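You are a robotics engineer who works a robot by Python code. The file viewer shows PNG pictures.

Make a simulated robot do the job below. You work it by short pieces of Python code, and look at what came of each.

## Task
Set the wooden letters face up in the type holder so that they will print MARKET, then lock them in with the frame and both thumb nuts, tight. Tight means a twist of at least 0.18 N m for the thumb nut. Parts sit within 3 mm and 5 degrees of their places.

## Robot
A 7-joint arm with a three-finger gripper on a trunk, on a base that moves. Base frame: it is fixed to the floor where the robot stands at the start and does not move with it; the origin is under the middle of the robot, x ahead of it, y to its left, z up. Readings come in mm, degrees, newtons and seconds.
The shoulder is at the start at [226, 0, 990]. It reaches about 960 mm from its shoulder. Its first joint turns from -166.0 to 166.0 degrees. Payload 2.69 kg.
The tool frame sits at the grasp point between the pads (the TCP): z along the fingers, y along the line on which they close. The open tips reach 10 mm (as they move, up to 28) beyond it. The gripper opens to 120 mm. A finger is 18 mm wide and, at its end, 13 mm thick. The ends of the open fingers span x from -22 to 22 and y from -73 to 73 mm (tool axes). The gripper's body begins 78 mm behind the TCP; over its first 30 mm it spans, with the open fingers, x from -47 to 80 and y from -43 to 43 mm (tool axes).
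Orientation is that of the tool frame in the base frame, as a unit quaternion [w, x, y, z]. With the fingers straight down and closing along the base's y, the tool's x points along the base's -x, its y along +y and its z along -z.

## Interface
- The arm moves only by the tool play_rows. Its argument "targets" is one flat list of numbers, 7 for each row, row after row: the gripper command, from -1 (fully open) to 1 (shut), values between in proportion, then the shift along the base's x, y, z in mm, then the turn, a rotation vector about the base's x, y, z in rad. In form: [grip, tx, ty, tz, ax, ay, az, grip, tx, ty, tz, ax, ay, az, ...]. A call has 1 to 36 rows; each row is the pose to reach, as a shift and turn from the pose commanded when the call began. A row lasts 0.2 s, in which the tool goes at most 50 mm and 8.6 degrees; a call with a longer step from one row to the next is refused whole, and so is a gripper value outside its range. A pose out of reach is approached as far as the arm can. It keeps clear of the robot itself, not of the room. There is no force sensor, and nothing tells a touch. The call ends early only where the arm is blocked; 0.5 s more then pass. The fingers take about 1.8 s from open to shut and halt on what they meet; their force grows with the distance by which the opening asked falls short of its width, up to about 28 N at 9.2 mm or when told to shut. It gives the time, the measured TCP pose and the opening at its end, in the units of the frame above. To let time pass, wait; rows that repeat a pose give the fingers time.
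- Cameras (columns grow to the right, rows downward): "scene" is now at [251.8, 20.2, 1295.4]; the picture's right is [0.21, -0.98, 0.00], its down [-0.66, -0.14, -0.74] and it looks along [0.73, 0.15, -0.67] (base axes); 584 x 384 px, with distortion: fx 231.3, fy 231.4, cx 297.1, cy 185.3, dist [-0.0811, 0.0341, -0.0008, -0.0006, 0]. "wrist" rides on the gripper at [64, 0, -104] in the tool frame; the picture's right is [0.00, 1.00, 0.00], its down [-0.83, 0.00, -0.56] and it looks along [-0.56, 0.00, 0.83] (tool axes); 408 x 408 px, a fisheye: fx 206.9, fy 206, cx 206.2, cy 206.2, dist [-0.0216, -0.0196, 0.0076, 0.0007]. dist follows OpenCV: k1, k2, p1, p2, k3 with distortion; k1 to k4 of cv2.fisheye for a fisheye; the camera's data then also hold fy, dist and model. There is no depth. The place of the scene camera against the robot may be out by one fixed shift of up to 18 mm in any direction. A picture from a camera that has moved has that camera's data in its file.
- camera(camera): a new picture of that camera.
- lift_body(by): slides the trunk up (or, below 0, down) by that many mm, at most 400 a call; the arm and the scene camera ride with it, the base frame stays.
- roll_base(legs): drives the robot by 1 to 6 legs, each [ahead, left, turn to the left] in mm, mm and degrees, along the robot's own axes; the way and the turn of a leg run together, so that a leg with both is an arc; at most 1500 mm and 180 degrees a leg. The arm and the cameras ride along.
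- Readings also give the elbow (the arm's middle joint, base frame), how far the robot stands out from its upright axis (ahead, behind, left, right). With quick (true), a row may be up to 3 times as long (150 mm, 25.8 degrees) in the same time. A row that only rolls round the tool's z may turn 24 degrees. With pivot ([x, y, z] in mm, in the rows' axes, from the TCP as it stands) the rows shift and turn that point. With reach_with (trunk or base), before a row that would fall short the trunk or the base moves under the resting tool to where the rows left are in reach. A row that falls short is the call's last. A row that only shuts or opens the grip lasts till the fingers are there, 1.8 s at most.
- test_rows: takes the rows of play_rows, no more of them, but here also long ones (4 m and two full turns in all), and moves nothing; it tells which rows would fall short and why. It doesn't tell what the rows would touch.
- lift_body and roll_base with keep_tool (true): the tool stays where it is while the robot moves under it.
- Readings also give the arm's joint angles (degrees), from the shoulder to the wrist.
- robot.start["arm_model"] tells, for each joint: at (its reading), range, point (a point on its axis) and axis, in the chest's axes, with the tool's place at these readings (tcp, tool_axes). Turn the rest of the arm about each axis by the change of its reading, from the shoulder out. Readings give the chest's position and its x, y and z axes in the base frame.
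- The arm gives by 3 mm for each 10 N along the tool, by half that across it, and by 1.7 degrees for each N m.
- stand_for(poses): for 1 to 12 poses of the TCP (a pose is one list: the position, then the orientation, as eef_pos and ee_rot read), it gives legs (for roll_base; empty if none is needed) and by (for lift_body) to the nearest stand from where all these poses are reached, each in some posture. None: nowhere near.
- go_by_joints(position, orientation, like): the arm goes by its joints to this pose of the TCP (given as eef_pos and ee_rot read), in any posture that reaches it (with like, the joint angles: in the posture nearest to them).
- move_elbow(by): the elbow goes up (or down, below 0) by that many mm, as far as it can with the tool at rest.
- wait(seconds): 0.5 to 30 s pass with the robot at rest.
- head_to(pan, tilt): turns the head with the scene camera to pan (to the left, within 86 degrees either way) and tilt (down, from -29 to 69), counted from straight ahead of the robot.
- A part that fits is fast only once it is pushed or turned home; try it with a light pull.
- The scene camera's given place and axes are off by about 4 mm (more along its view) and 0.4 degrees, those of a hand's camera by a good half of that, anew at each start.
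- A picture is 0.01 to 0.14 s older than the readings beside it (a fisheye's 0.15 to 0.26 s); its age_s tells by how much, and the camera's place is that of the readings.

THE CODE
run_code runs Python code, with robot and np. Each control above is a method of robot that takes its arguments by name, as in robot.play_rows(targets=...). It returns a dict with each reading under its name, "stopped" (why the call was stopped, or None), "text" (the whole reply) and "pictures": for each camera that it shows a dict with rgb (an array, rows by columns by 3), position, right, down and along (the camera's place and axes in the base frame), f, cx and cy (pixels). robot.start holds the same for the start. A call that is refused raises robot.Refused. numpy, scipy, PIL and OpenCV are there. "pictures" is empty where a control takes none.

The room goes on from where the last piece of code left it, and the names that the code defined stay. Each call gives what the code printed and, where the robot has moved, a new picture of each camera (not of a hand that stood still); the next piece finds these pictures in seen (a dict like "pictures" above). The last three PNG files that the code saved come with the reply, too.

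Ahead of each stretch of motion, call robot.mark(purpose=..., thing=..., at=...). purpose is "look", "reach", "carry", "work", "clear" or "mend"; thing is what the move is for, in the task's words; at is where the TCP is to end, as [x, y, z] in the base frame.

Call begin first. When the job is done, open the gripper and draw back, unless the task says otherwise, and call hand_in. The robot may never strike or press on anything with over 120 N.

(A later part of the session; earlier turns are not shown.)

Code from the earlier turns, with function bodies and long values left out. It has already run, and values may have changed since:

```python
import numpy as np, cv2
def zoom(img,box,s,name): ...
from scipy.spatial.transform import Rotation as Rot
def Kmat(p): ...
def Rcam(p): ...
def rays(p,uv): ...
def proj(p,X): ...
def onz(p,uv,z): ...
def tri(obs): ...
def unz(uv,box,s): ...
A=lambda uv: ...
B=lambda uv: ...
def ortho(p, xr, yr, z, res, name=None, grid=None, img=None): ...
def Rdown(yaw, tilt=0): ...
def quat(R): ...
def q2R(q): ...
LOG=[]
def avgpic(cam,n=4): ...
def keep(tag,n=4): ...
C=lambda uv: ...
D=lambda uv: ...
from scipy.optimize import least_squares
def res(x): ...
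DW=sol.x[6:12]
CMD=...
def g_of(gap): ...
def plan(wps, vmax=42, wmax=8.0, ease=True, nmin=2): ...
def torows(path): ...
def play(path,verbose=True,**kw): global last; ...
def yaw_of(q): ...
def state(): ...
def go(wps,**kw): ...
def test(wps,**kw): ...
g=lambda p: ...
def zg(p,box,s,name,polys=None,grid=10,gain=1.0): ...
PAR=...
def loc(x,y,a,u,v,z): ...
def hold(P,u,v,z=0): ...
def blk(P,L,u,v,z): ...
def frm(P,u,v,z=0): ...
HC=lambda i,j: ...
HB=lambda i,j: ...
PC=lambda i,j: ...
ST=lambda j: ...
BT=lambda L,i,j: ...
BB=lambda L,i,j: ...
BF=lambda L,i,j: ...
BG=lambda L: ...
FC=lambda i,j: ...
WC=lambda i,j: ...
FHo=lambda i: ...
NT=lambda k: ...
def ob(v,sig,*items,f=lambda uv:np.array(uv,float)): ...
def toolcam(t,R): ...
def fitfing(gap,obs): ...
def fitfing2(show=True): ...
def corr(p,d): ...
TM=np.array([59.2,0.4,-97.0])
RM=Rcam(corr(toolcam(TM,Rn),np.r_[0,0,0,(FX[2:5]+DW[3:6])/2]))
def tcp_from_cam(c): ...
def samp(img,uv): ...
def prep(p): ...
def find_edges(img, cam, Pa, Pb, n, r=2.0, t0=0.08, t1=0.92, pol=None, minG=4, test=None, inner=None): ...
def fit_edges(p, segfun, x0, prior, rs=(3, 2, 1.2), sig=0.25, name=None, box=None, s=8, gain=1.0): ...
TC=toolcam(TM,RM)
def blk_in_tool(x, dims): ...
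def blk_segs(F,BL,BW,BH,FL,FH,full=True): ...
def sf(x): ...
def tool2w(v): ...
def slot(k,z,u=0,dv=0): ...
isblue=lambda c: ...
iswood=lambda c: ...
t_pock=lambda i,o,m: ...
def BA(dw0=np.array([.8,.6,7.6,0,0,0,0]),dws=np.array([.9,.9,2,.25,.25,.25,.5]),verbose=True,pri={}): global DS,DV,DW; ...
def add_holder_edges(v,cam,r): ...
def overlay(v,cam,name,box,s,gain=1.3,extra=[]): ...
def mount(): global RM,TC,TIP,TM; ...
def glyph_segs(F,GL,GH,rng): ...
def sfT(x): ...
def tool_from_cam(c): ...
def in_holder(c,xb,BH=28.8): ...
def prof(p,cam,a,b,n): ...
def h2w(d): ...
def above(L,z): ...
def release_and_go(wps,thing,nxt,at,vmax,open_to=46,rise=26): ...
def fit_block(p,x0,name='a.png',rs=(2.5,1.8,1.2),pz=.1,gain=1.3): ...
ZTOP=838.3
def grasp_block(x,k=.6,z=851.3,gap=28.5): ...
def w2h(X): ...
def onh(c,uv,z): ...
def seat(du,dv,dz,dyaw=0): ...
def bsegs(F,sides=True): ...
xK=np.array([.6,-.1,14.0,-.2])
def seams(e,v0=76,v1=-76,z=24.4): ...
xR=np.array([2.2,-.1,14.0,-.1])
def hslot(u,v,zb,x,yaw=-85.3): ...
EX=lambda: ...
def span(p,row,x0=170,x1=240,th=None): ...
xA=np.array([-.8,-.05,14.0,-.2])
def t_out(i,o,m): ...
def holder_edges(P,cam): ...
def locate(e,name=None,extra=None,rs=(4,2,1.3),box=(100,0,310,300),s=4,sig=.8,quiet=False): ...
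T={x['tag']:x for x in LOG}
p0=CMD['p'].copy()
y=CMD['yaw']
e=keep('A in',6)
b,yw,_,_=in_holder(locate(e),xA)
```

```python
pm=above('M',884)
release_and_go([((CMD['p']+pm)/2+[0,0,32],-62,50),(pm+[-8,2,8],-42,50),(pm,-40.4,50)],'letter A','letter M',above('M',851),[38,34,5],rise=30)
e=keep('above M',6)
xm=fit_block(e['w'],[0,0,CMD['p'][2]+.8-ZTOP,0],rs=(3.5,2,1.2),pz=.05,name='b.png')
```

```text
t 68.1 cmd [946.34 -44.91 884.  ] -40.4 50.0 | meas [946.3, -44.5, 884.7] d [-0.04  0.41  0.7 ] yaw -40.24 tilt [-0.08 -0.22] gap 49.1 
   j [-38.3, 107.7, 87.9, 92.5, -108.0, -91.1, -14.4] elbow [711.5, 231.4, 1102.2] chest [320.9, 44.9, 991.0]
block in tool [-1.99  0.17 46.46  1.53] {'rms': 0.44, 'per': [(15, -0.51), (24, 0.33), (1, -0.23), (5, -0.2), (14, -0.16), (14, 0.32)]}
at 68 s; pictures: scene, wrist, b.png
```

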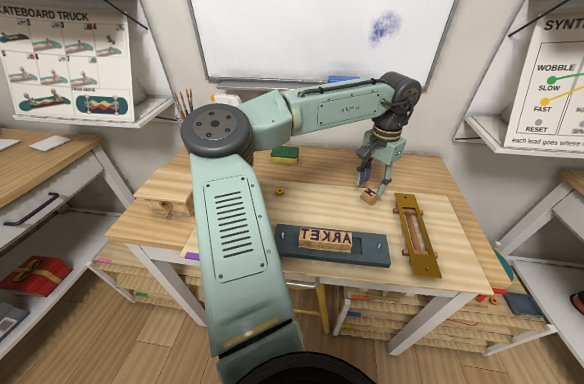

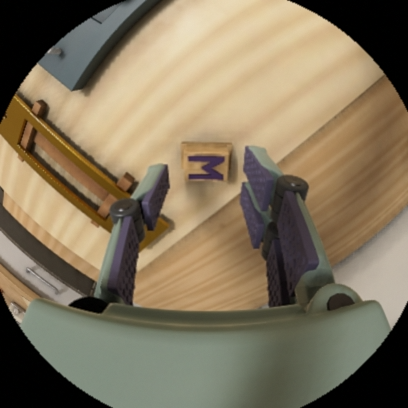

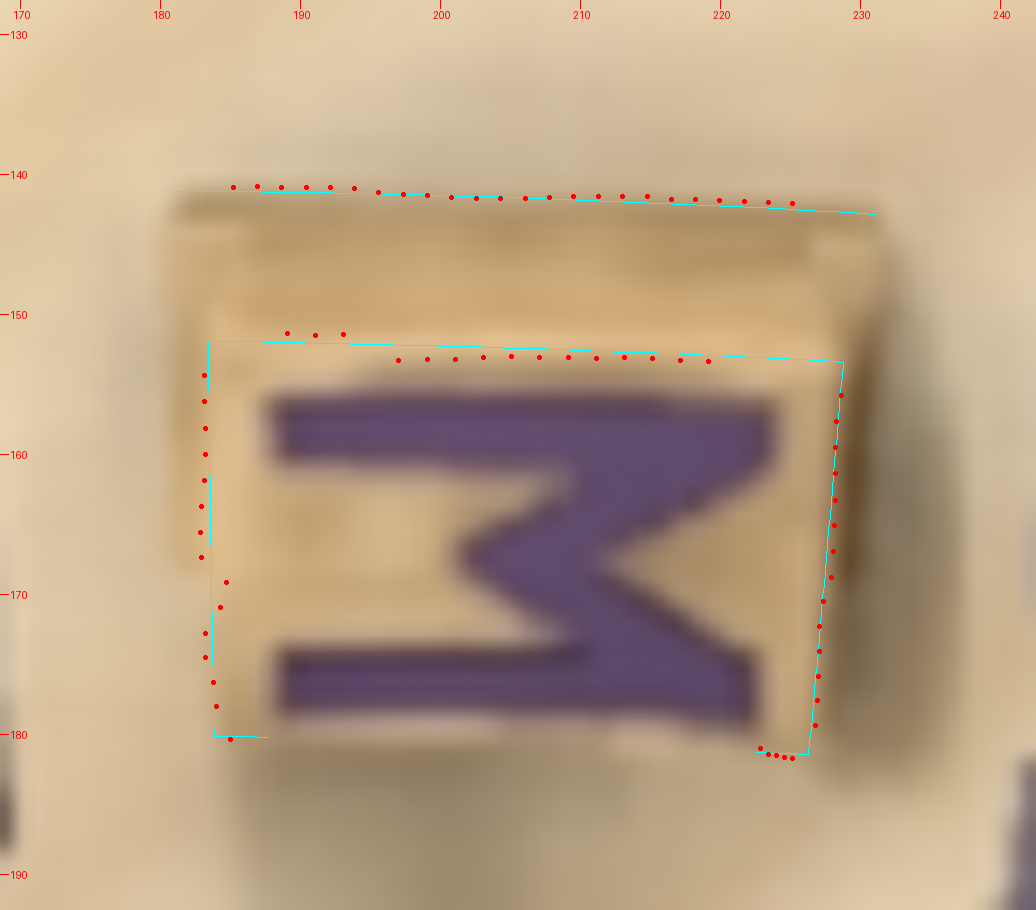

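```python
grasp_block([-1.8,.2,46.5,.8],k=.8)
e=keep('M gripped',6)
xM=fit_block(e['w'],[0,0,14.0,0],pz=.03)
```

```text
t 70.4 cmd [947.54 -45.72 851.3 ] -41.2 28.5 | meas [948.1, -44.1, 852.4] d [0.56 1.62 1.1 ] yaw -40.96 tilt [-0.15 -0.07] gap 33.9 
   j [-38.2, 105.6, 90.5, 94.0, -105.7, -88.4, -14.5] elbow [717.0, 232.1, 1088.5] chest [322.1, 44.1, 992.5]
block in tool [ 0.57 -0.18 14.   -0.49] {'rms': 0.29, 'per': [(19, 0.36), (24, -0.13), (5, 0.02), (5, -0.47), (14, -0.01), (13, -0.01)]}
at 70 s; pictures: scene, wrist, a.png
```

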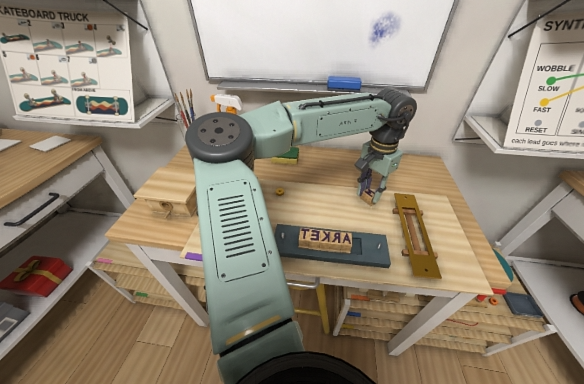

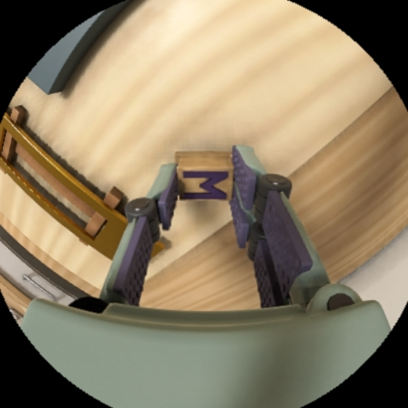

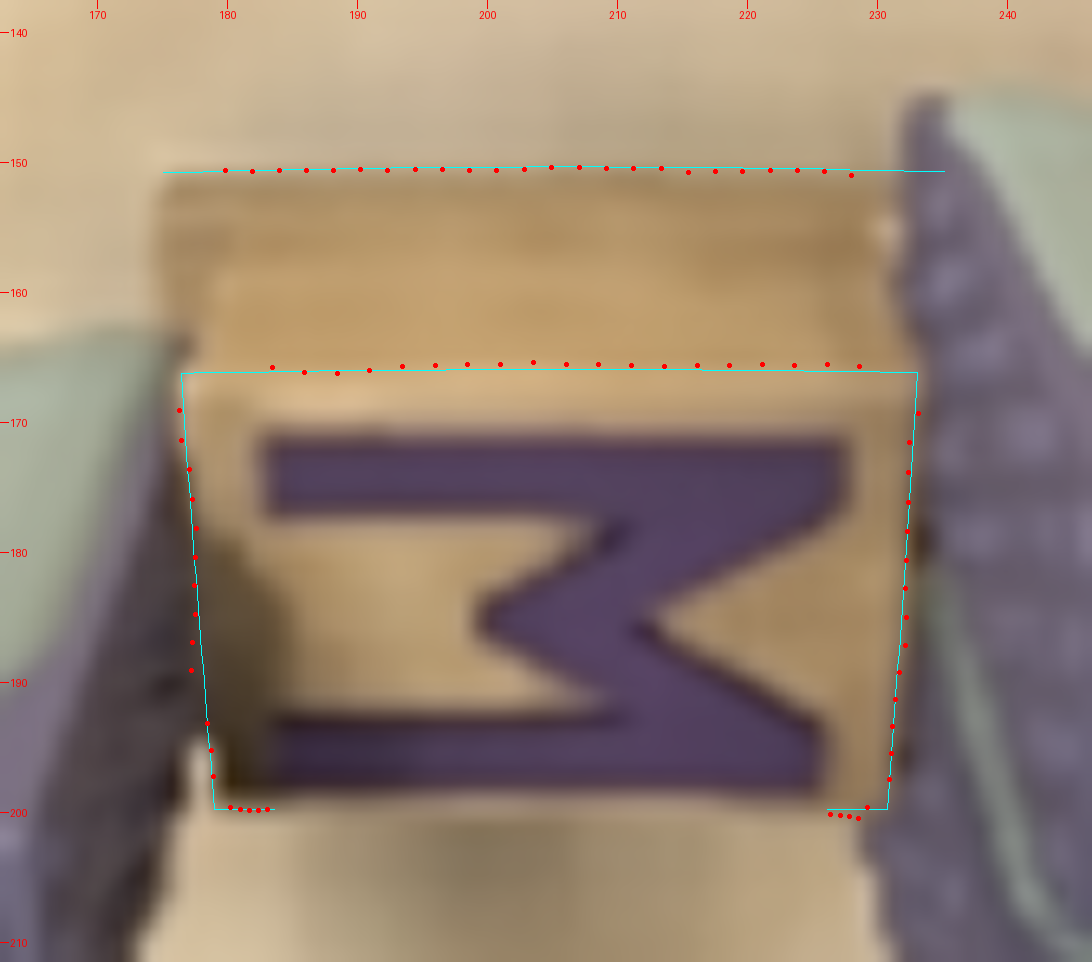

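```python
xM=np.array([.5,-.1,14.0,-.2])
BIAS=np.array([.8,-1.2,1.4])
ph=hslot(0.2,-62.5,11,xM)
robot.mark(purpose='carry',thing='letter M',at=[float(a) for a in hslot(0,-59.5,-5,xM)])
go([(CMD['p']+[-3,0,30],-43,28.5),(hslot(50,-70,26,xM),-76,28.5),(hslot(10,-68,20,xM),-85,28.5),(hslot(.6,-63.5,14,xM),-85.5,28.5),(ph,-85.5,28.5)],vmax=[18,34,24,10,4])
e=keep('M hover',6)
b,yw,_,_=in_holder(locate(e,'a.png'),xM);print(b,yw);seams(e)
zg(e['w'],(150,90,270,240),7,'b.png',gain=1.6)
```

```text
t 73.2 cmd [772.43 -16.28 879.39] -85.5 28.5 | meas [772.7, -16.0, 878.6] d [ 0.27  0.28 -0.79] yaw -85.38 tilt [0. 0.] gap 33.9 
   j [-57.3, 104.6, 75.2, 128.3, -110.5, -92.2, 12.2] elbow [637.1, 317.5, 1088.2] chest [321.6, 45.3, 989.2]
locate [-0.34  0.31  1.17 -0.08 -0.   -0.06] {'rms': 0.1, 'per': [(27, -0.01), (32, 0.0), (0, None), (20, 0.0), (0, None), (0, None), (0, None), (0, None)]}
[ -0.16 -62.28   9.18] 0.06811559875556839
dark seams [ 48.2  35.3  24.3  17.7   4.2   0.6 -16.6 -23.1 -49.5 -63.1]  edges [ 48.8  47.4  24.9  23.6   1.1   0.  -22.5 -23.8 -46.3 -55.8 -59.5]
at 73 s; pictures: scene, wrist, a.png, b.png
```

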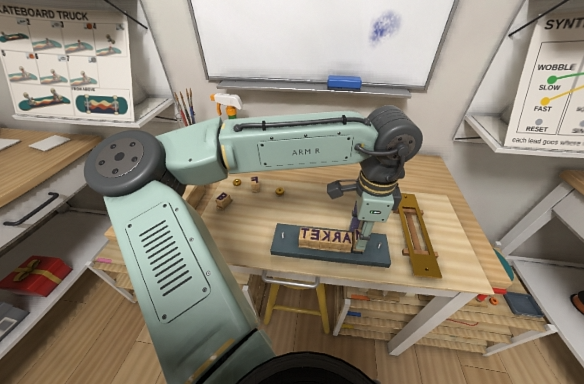

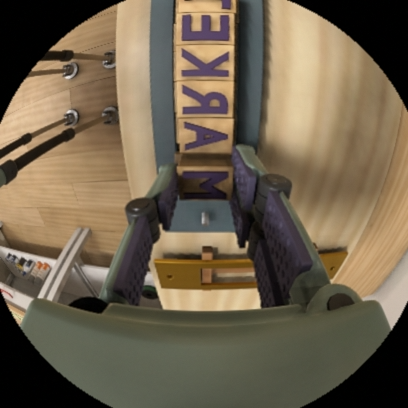

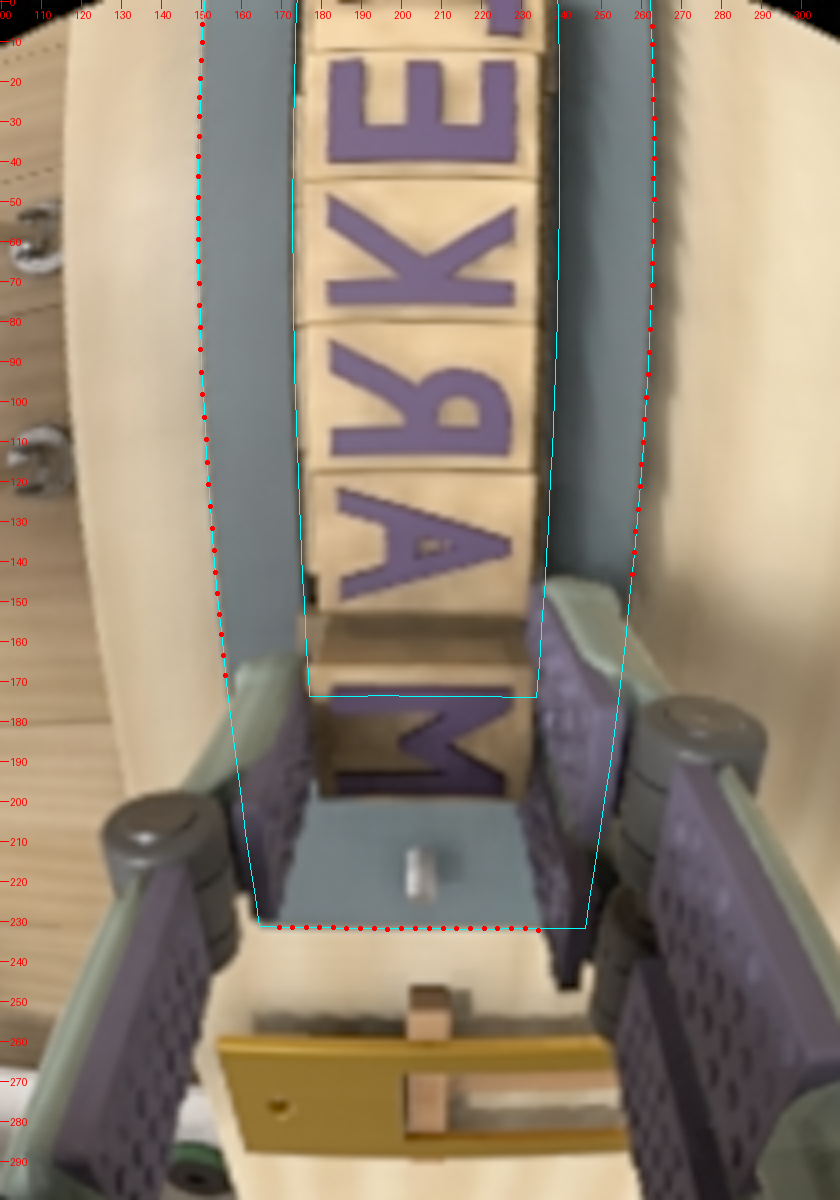

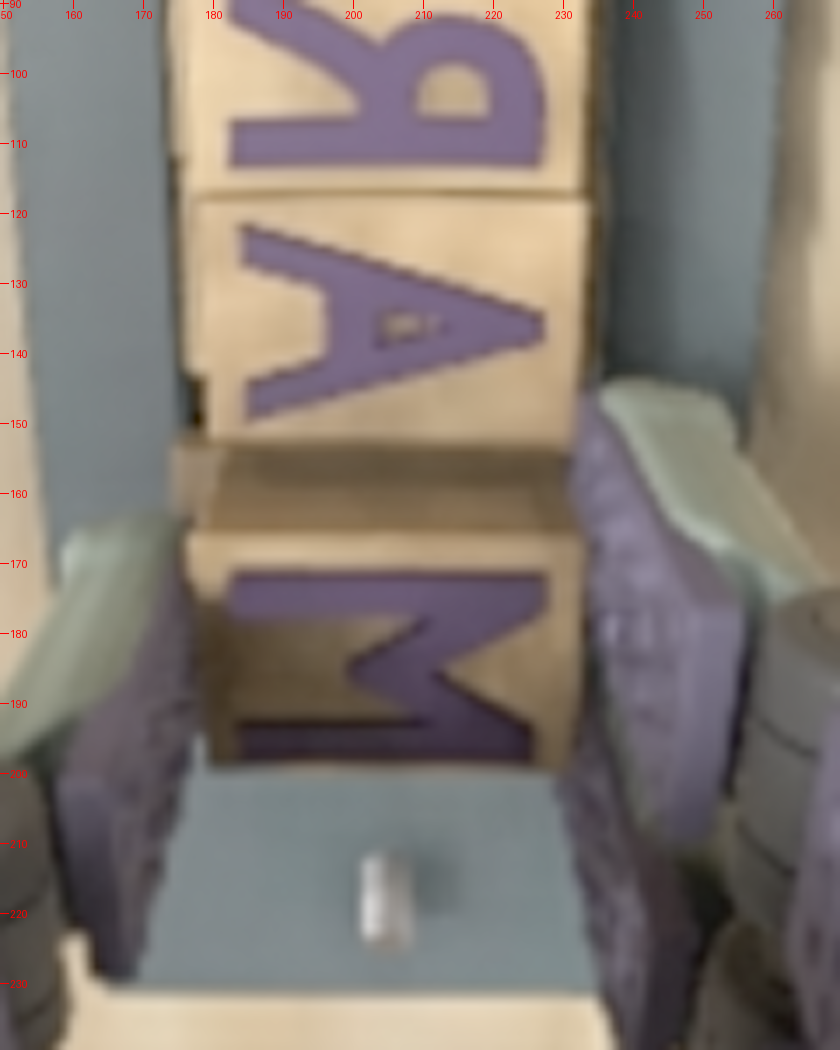

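```python
go([(CMD['p']+h2w([.4,1.2,-1.5]),CMD['yaw'],28.5),(CMD['p']+h2w([.4,2.7,-7.3]),CMD['yaw'],28.5)],vmax=[2,4])
e=keep('M mouth',6)
b,yw,_,_=in_holder(locate(e),xM);print(b,yw);seams(e)
zg(e['w'],(150,90,270,240),7,'b.png',gain=1.6)
```

```text
t 74.4 cmd [772.6  -13.56 872.09] -85.5 28.5 | meas [773.5, -13.5, 871.8] d [ 0.9   0.06 -0.29] yaw -85.38 tilt [0. 0.] gap 33.9 
   j [-57.7, 103.9, 76.0, 128.7, -109.5, -91.9, 12.4] elbow [638.8, 321.0, 1083.5] chest [321.6, 45.3, 989.2]
locate [ 0.24  1.33  0.56 -0.12  0.02 -0.05] {'rms': 0.09, 'per': [(27, 0.01), (33, -0.01), (0, None), (21, 0.01), (0, None), (0, None), (0, None), (0, None)]}
[  0.53 -60.1    3.4 ] 0.07063709979833277
dark seams [ 55.3  48.3  34.9  24.6  17.8   4.4   0.9 -22.8 -48.4 -58.7 -74.9]  edges [ 48.7  47.8  25.2  23.9   1.4   0.4 -22.4 -23.2 -46.2 -51.2 -57.3]
at 74 s; pictures: scene, wrist, b.png
```

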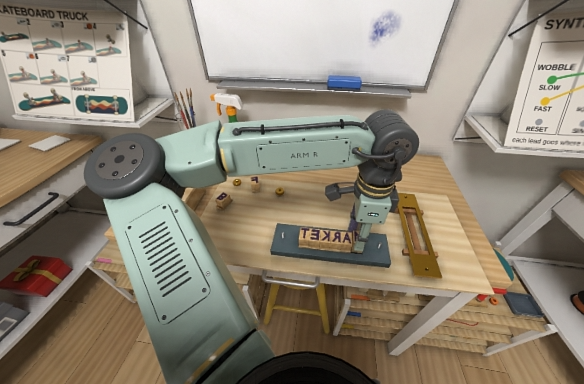

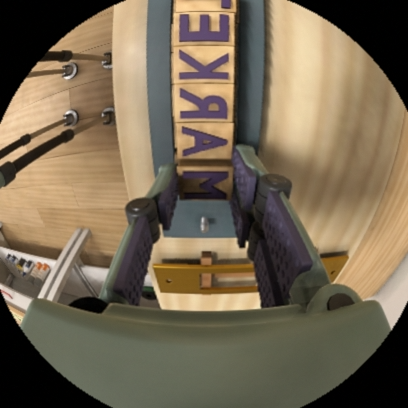

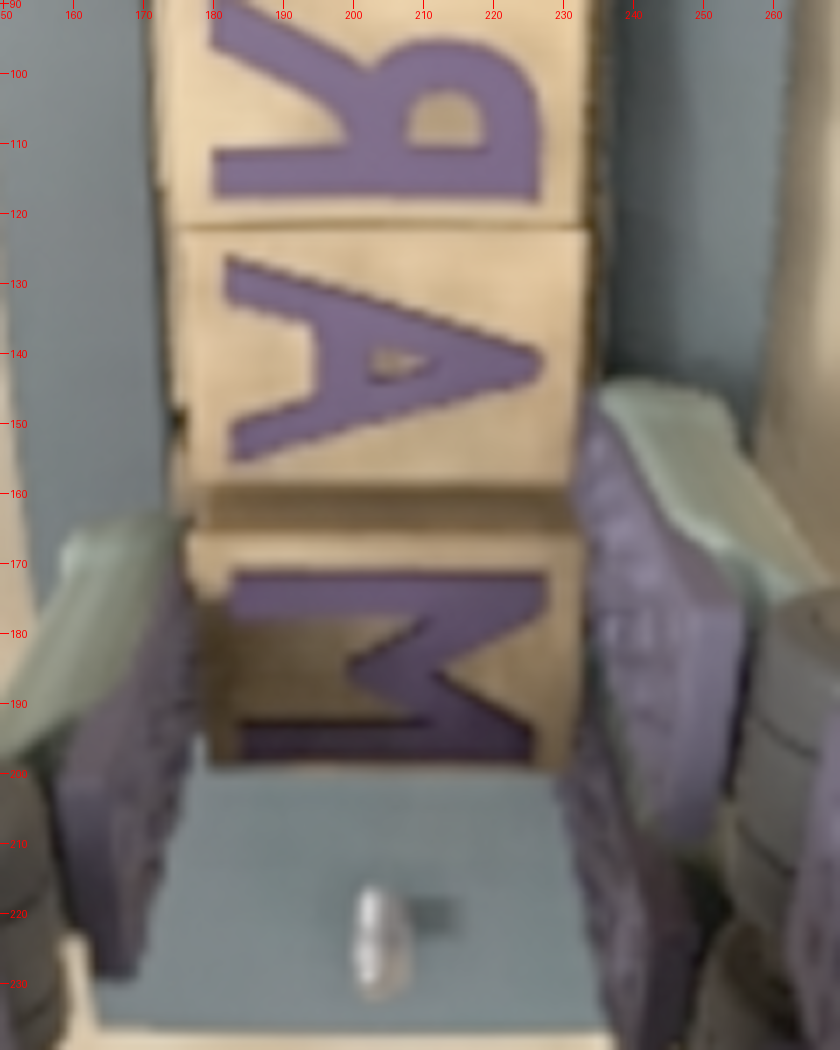

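```python
p0=CMD['p'].copy();y=CMD['yaw']
play(np.array([[*(p0+h2w([-.3,1.1,-1.2])),y,28.5],[*(p0+h2w([-.3,1.2,-3.8])),y,28.5],[*(p0+h2w([-.3,1.2,-6.8])),y,28.5],[*(p0+h2w([-.3,1.2,-8.6])),y,28.5]]))
e=keep('M in',6)
b,yw,_,_=in_holder(locate(e),xM);print(b,yw);seams(e)
zg(e['w'],(150,90,270,240),7,'b.png',gain=1.6)
```

```text
t 75.5 cmd [772.21 -12.39 863.49] -85.5 28.5 | meas [772.5, -11.1, 864.3] d [0.29 1.29 0.81] yaw -85.22 tilt [-0.01  0.16] gap 33.9 
   j [-57.8, 103.3, 76.9, 129.2, -108.6, -91.5, 12.3] elbow [632.4, 323.8, 1078.9] chest [321.7, 45.3, 989.1]
locate [ 0.3   2.67 -0.5  -0.12  0.01  0.07] {'rms': 0.12, 'per': [(27, 0.01), (34, 0.0), (0, None), (21, 0.01), (0, None), (0, None), (0, None), (0, None)]}
[  0.28 -58.99  -3.14] 0.10093601393097629
dark seams [ 47.5  34.1  24.   13.6   5.2   0.2 -23.2 -47.4 -70.2]  edges [ 48.   47.   24.4  23.6   0.6  -0.2 -22.6 -23.8 -46.6 -48.1]
at 76 s; pictures: scene, wrist, b.png
```

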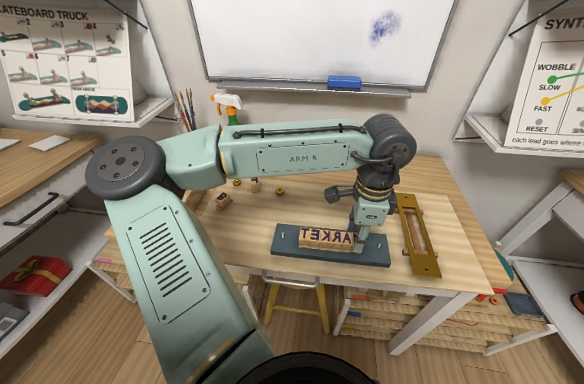

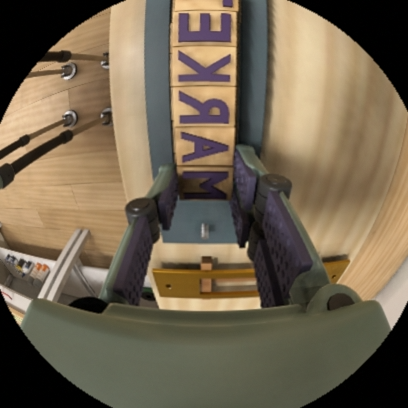

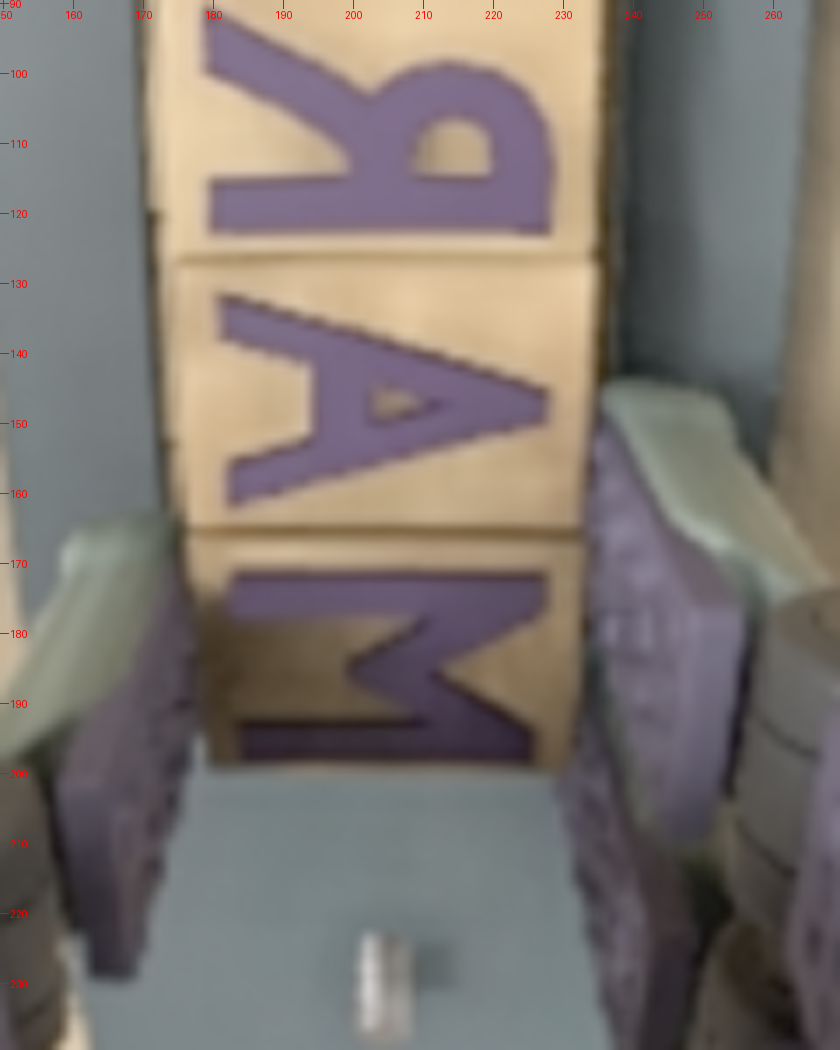

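```python
pf=np.array([PAR['fx']-.7,PAR['fy']+.8,872])
robot.mark(purpose='clear',thing='letter M',at=[float(a) for a in CMD['p']+[0,0,30]])
play(np.array([[*CMD['p'],CMD['yaw'],46]]))
e=keep('M free',6)
b,yw,_,_=in_holder(locate(e),xM);print(b,yw);seams(e)
zg(e['w'],(150,120,270,300),6,'b.png',gain=1.4)
robot.mark(purpose='reach',thing='frame',at=[float(pf[0]),float(pf[1]),845.])
go([(CMD['p']+[0,0,30],CMD['yaw'],46),((CMD['p']+pf)/2+[0,0,34],-40,64),(pf+[-4,6,9],2,80),(pf,4.8,80)],vmax=[16,38,34,5])
e=keep('above frame',6)
zg(e['w'],(100,0,310,310),4,'a.png',gain=1.2)
zg(e['s'],(260,190,400,280),9,'c.png',gain=1.2)
```

```text
t 76.3 cmd [772.21 -12.39 863.49] -85.5 46.0 | meas [772.4, -11.1, 864.4] d [0.19 1.29 0.91] yaw -85.38 tilt [0. 0.] gap 46.7 
   j [-57.8, 103.3, 76.9, 129.2, -108.5, -91.5, 12.3] elbow [632.4, 323.8, 1078.9] chest [321.6, 45.3, 989.2]
locate [ 0.38  1.08  0.64 -0.16  0.02 -0.04] {'rms': 0.13, 'per': [(26, 0.0), (34, 0.01), (0, None), (24, -0.01), (0, None), (0, None), (0, None), (0, None)]}
[  0.25 -58.5   -4.83] 0.10806425951565757
dark seams [ 48.1  34.4  24.6  14.6   4.9   0.8 -18.6 -22.8 -28.9 -46.6 -68.5]  edges [ 48.7  47.6  25.1  24.    1.2   0.4 -22.2 -23.4 -45.9 -47.2]
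t 80.6 cmd [ 851.67 -157.58  872.  ] 4.8 80.0 | meas [851.5, -158.6, 872.4] d [-0.17 -1.02  0.4 ] yaw 4.81 tilt [0.11 0.  ] gap 80.4 
   j [-29.7, 108.5, 86.0, 105.9, -108.7, -88.7, -81.4] elbow [735.7, 179.8, 1102.0] chest [322.1, 45.3, 988.2]
at 81 s; pictures: scene, wrist, b.png, a.png, c.png
```

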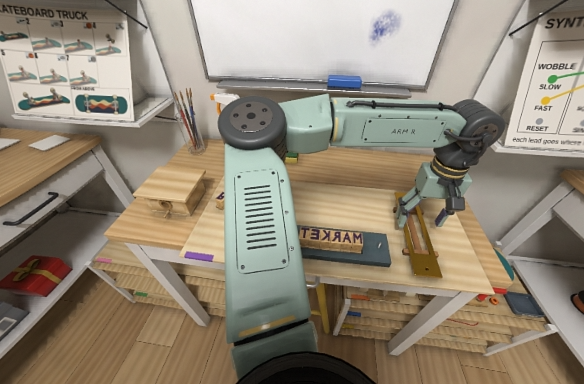

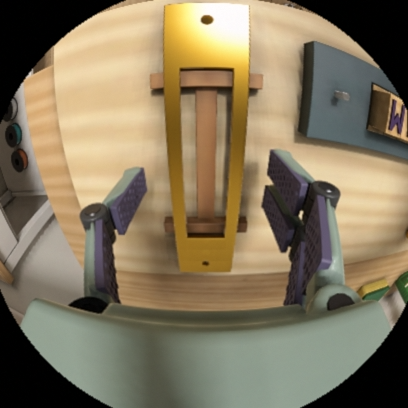

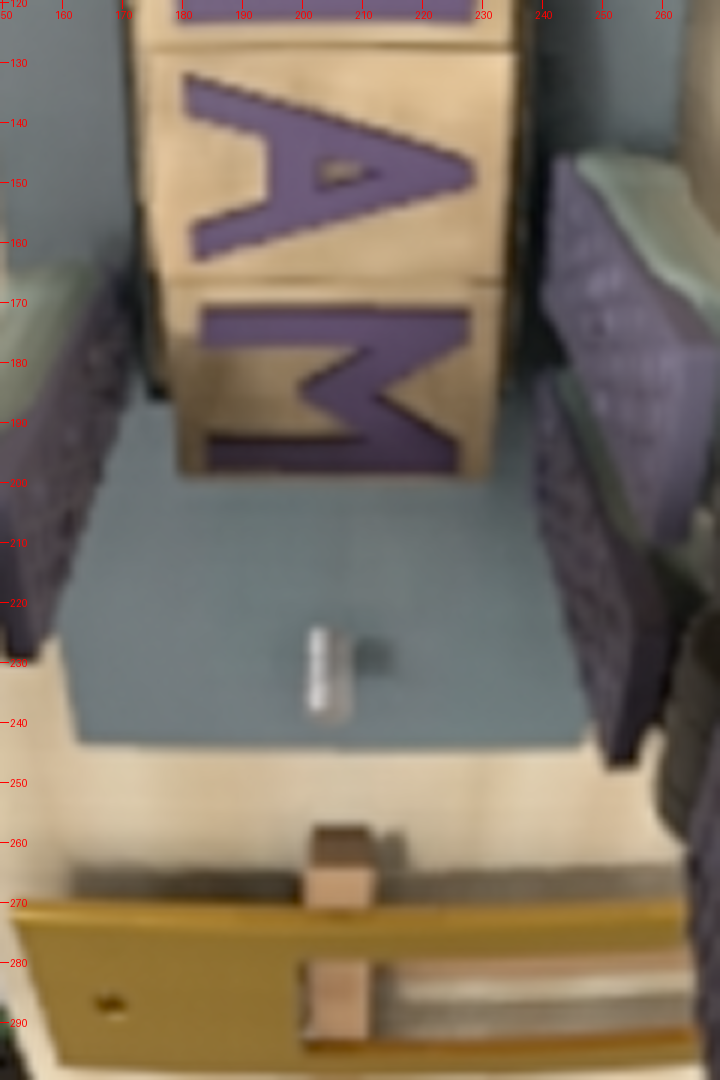

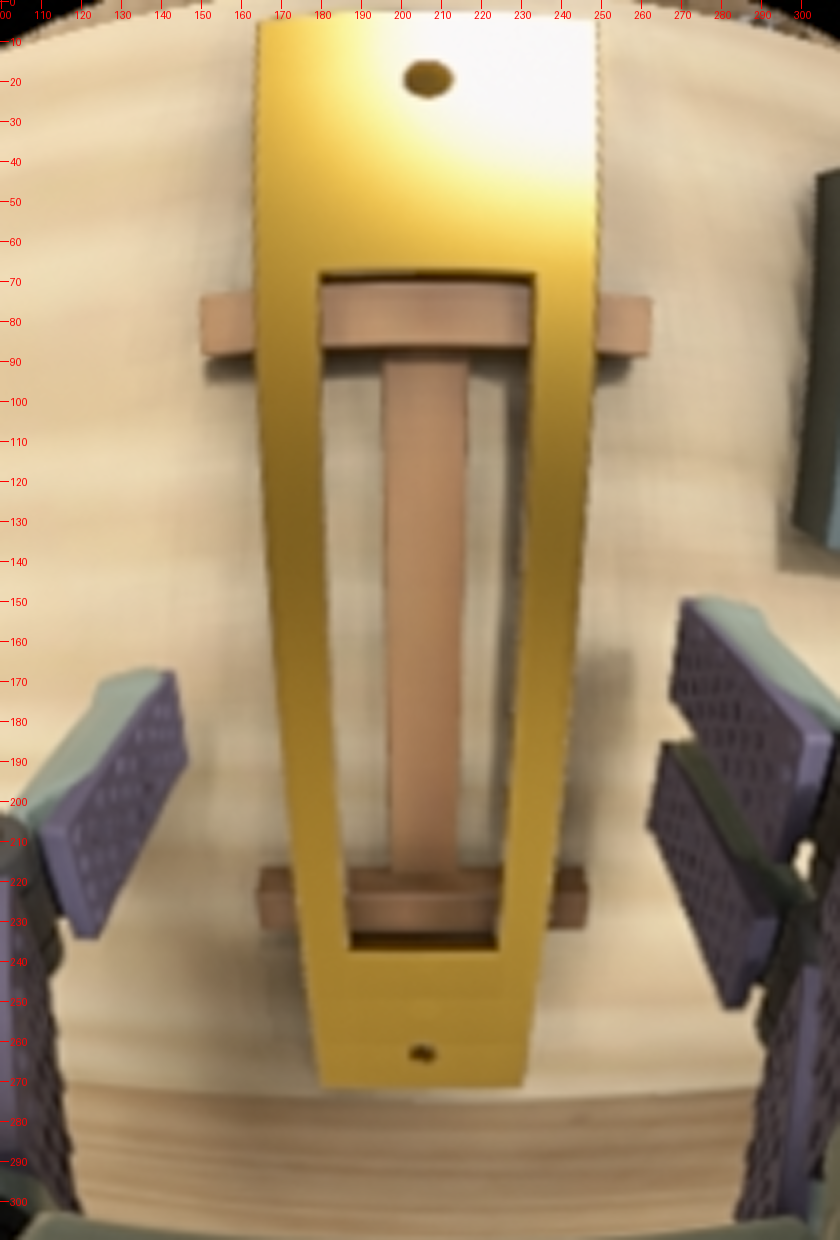

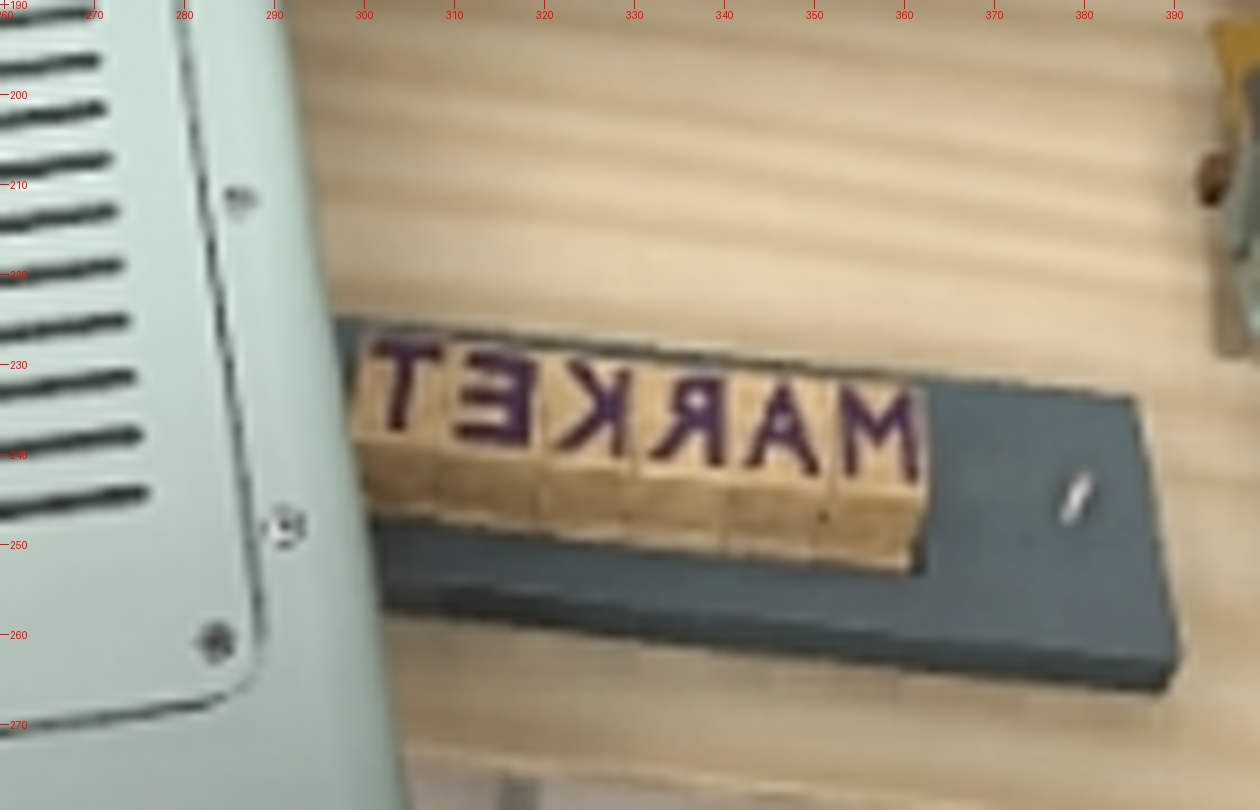

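```python
isbrass=lambda c:(c[...,2]<.55*c[...,0])
def frm_tool(x):
    R=Rot.from_rotvec(np.radians(x[3:6])).as_matrix()
    return lambda l,w,dz=0: x[:3]+R@np.array([l,w,dz])
def fsegs(F,fL,fW,wL,wW):
    tb=lambda i,o,m:isbrass(i)&~isbrass(o)
    pb=dict(pol=(0,0,1),test=tb,minG=5); O=F(0,0)
    sg=[(F(-fL/2,s*fW/2),F(fL/2,s*fW/2),dict(n=60,t0=.02,t1=.98,inner=O-F(0,s),**pb)) for s in(1,-1)]
    sg+=[(F(-fL/2,-fW/2),F(-fL/2,fW/2),dict(n=20,inner=O-F(-1,0),**pb))]
    sg+=[(F(s*wL/2,-wW/2),F(s*wL/2,wW/2),dict(n=16,pol=(-1,-1,0),inner=F(s,0)-O)) for s in(1,-1)]
    return sg
def hole_fit(p,cam,F,l,r0=4,pol=(1,1,0)):
    th=np.linspace(0,2*np.pi,33); pts=[]
    for a,b in zip(th[:-1],th[1:]):
        Pa=F(l+r0*np.cos(a),r0*np.sin(a));Pb=F(l+r0*np.cos(b),r0*np.sin(b))
        t,m,nr,G=find_edges(prep(p),cam,Pa,Pb,1,r=2.,t0=.5,t1=.5,pol=pol,inner=(F(l,0)-Pa)*.1)
        pts+=list(m)
    O=F(0,0);ex=F(1,0)-O;ey=F(0,1)-O;n=np.cross(ex,ey);d=rays(cam,pts);X=cam['position']+d*(((O-cam['position'])@n)/(d@n))[:,None]
    q=np.c_[(X-O)@ex,(X-O)@ey]
    s=least_squares(lambda c:np.hypot(q[:,0]-c[0],q[:,1]-c[1])-c[2],[l,0,r0],loss='soft_l1',f_scale=.2); return s.x,len(pts)
wf=e['w']
x,sd,info=fit_edges(wf,lambda x:(TC,fsegs(frm_tool(x),x[6],x[7],x[8],x[9])),[0,0,47.5,0,0,0,255,57.1,148.9,36.3],np.array([3,3,1.,.15,.15,1,.7,.5,.5,1]),rs=(3,2,1.2),sig=.6,name='a.png',box=(130,0,280,290),s=4)
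print(x,sd,info); xf=x.copy()
print(hole_fit(wf,TC,frm_tool(x),112.2),hole_fit(wf,TC,frm_tool(x),-112.2))
zg(wf,(175,215,240,280),14,'b.png',gain=1.3)
zg(T['M in']['w'],(145,250,260,305),10,'c.png',gain=1.3)
```

```text
[ -0.58   0.05  46.73  -0.01   0.23  -0.15 255.58  57.91 148.14  36.3 ] [0.27 0.07 0.67 0.15 0.22 0.06 0.91 0.32 0.62 1.  ] {'rms': 0.28, 'per': [(35, 0.07), (37, 0.01), (16, -0.09), (14, 0.02), (16, -0.1)]}
(array([112.16,   0.2 ,   4.07]), 32) (array([-112.36,   -0.02,    3.39]), 32)
Traceback (most recent call last):
  File "code63", line 27, in <module>
    zg(T['M in']['w'],(145,250,260,305),10,'c.png',gain=1.3)
       ~^^^^^^^^
KeyError: 'M in'
at 81 s; pictures: a.png, b.png
```

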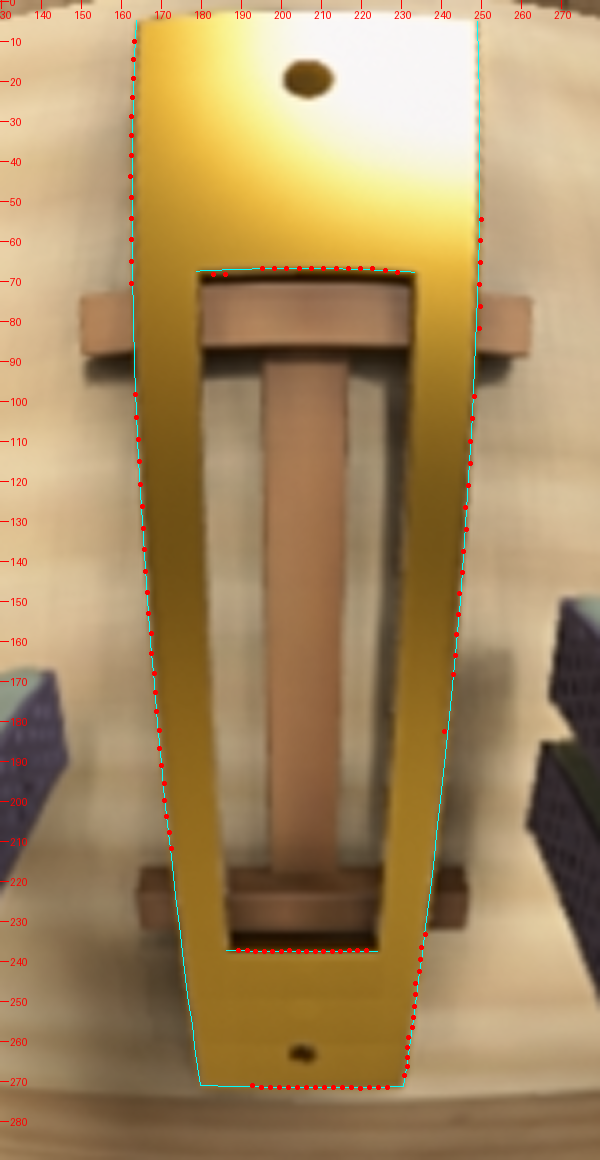

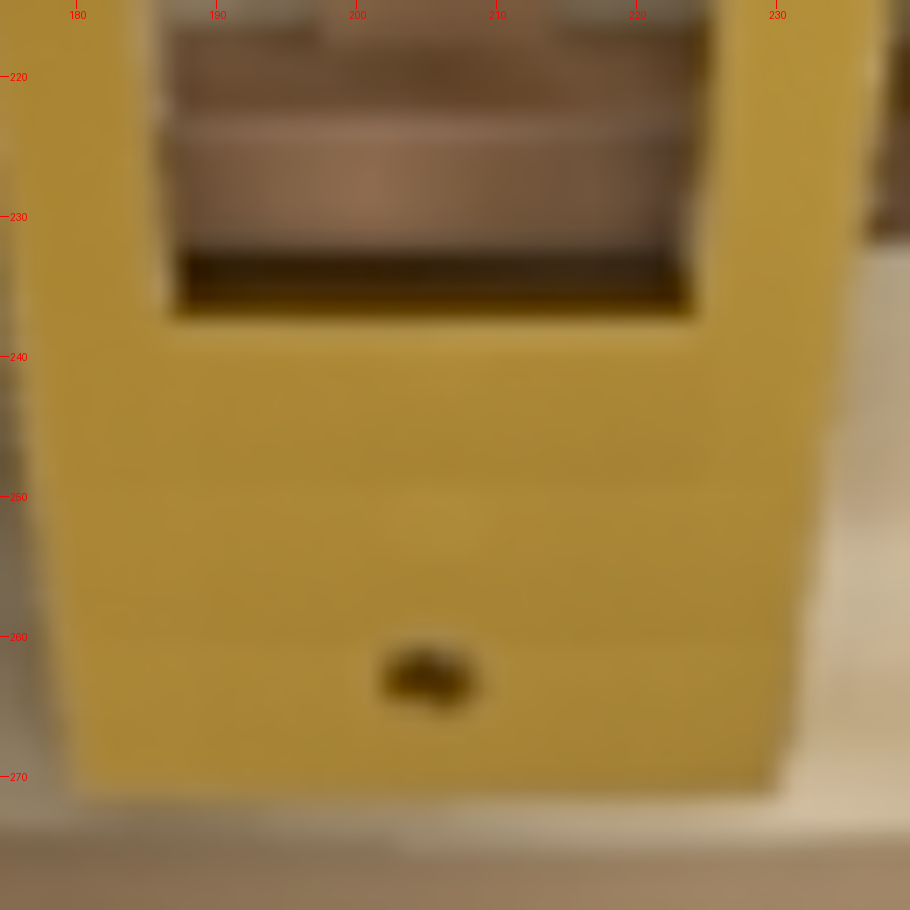

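```python
T={x['tag']:x for x in LOG}
zg(T['M in']['w'],(145,250,260,305),10,'c.png',gain=1.3)
zg(T['above R']['w'],(235,45,360,165),9,'b.png',gain=1.3)
for tag in('M in','M free','A in'):
    c=T[tag]['cam']; img=prep(T[tag]['w'])
    zs=np.arange(3,-14,-.5)
    pr=np.mean([samp(img,proj(c,[frm(PAR,l,57.5/2,z) for z in zs])) for l in range(-110,-85,2)],0)
    print(tag);print(np.c_[zs,pr].T.round().astype(int)[1:])
print(zs)
```

```text
M in
[[118 124 132 142 151 155 153 147 140 134 127 120 109  96  82  69  58  51  48  47  48  48  49  50  51  52  54  57  62  68  76  86  96 107]
 [ 82  87  94 103 110 113 110 104  98  93  88  83  76  67  57  47  40  36  35  36  37  39  40  40  41  42  44  47  51  56  63  72  81  91]
 [ 19  21  26  32  38  40  37  32  29  27  27  28  27  24  20  16  14  15  17  20  23  25  27  28  28  29  30  32  35  39  45  52  60  68]]
M free
[[121 126 132 138 143 146 147 145 141 137 132 124 114 100  85  72  61  53  50  48  48  48  49  49  50  52  55  59  66  74  83  94 104 115]
 [ 85  88  92  97 100 102 102  99  96  93  90  85  78  68  58  48  41  37  36  36  37  38  39  40  41  42  44  48  54  61  70  79  89  99]
 [ 22  23  25  27  29  30  29  27  26  26  27  27  26  23  19  16  14  15  17  20  23  25  26  27  27  28  30  33  37  43  50  58  66  74]]
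A in
[[133 142 148 150 149 145 142 139 137 135 131 126 117 106  93  80  68  59  54  51  51  51  52  52  53  54  56  60  67  75  85  97 109 121]
 [ 97 104 109 109 106 102  97  94  93  91  90  87  81  74  64  55  46  41  38  38  39  40  41  42  42  43  45  49  54  62  71  82  93 104]
 [ 31  36  39  38  34  28  25  23  23  25  27  29  30  28  25  21  18  16  17  20  23  25  27  28  28  28  29  32  37  43  51  60  69  78]]
[  3.    2.5   2.    1.5   1.    0.5   0.   -0.5  -1.   -1.5  -2.   -2.5  -3.   -3.5  -4.   -4.5  -5.   -5.5  -6.   -6.5  -7.   -7.5  -8.   -8.5  -9.   -9.5
 -10.  -10.5 -11.  -11.5 -12.  -12.5 -13.  -13.5]
at 81 s; pictures: c.png, b.png
```

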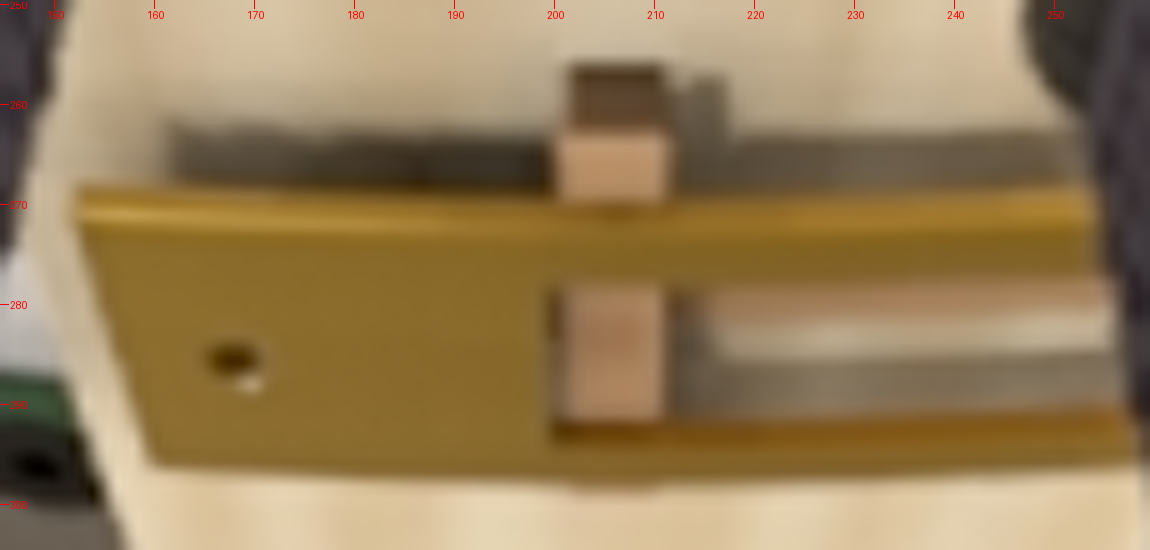

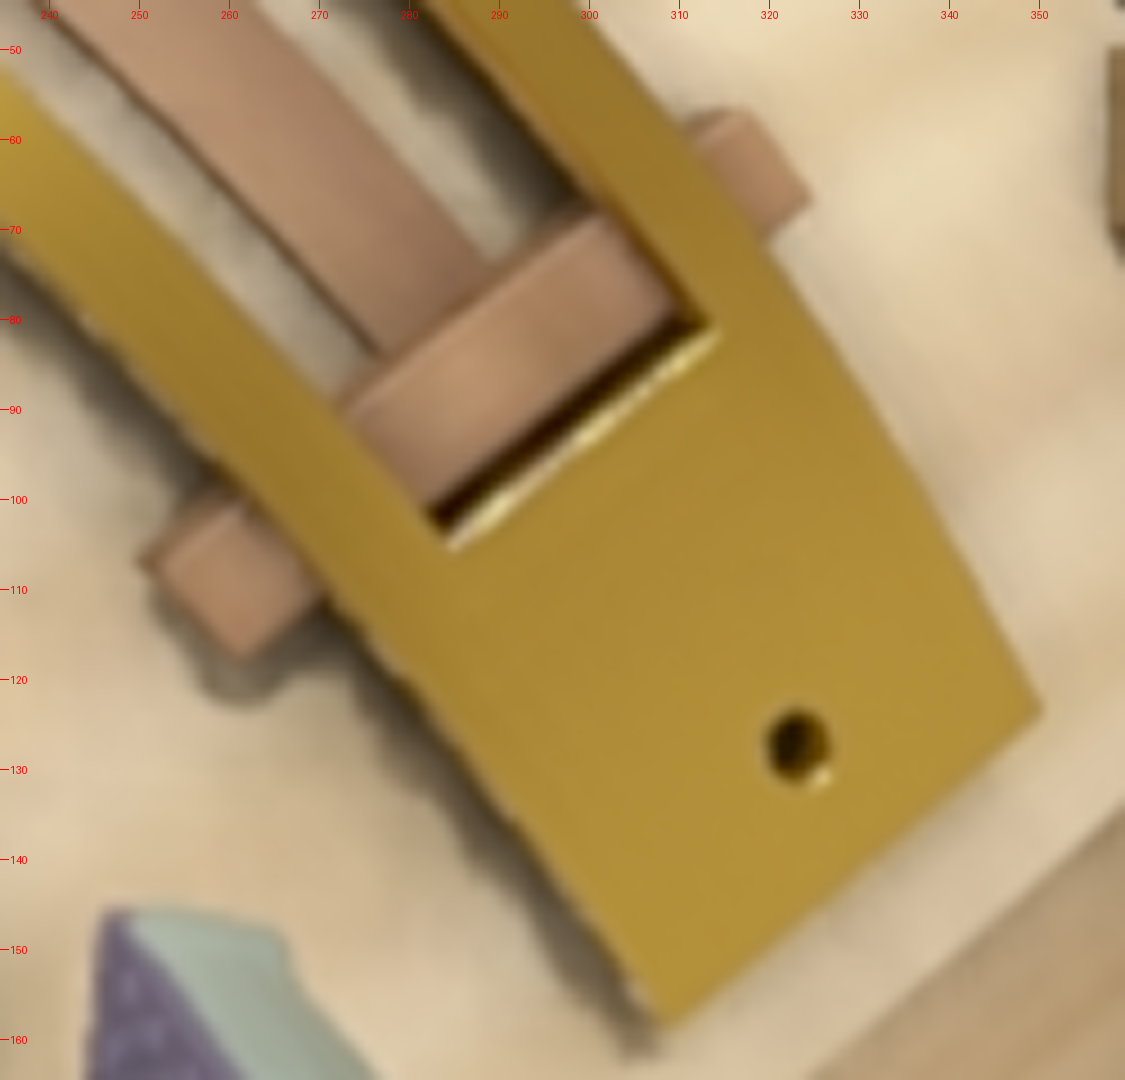

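```python
p1=CMD['p']+tool2w([-.4,0,0]);p1[2]=844.3;y1=CMD['yaw']+.1
path=plan([(p1+[0,0,10],y1,76),(p1,y1,70)],vmax=[14,7])
play(np.vstack([path,[[*p1,y1,44]]*4]))
e=keep('frame gripped',6)
DIM=xf[6:].copy()
def fit_frame(p,x0,name='a.png',rs=(3,2,1.2)):
    x,sd,info=fit_edges(p,lambda x:(TC,fsegs(frm_tool(x),*DIM)),x0,np.array([3,3,2.,1,1,1]),rs=rs,sig=.6,name=name,box=(130,0,280,320),s=4)
    print('frame',x,sd,info); return x
xg=fit_frame(e['w'],[0,0,19,0,.2,0])
```

```text
t 83.1 cmd [ 852.07 -157.54  844.3 ] 4.9 44.0 | meas [851.5, -158.4, 845.9] d [-0.57 -0.86  1.6 ] yaw 5.04 tilt [-0.01  0.23] gap 57.9 
   j [-29.4, 106.9, 88.7, 107.0, -106.5, -86.4, -82.2] elbow [738.0, 184.2, 1096.3] chest [322.1, 44.9, 988.8]
frame [-0.53  0.01 21.09  0.09  0.63  0.03] [0.1  0.11 0.16 0.74 0.15 0.06] {'rms': 0.25, 'per': [(32, 0.01), (29, -0.03), (0, None), (16, 0.02), (16, 0.02)]}
at 83 s; pictures: scene, wrist, a.png
```

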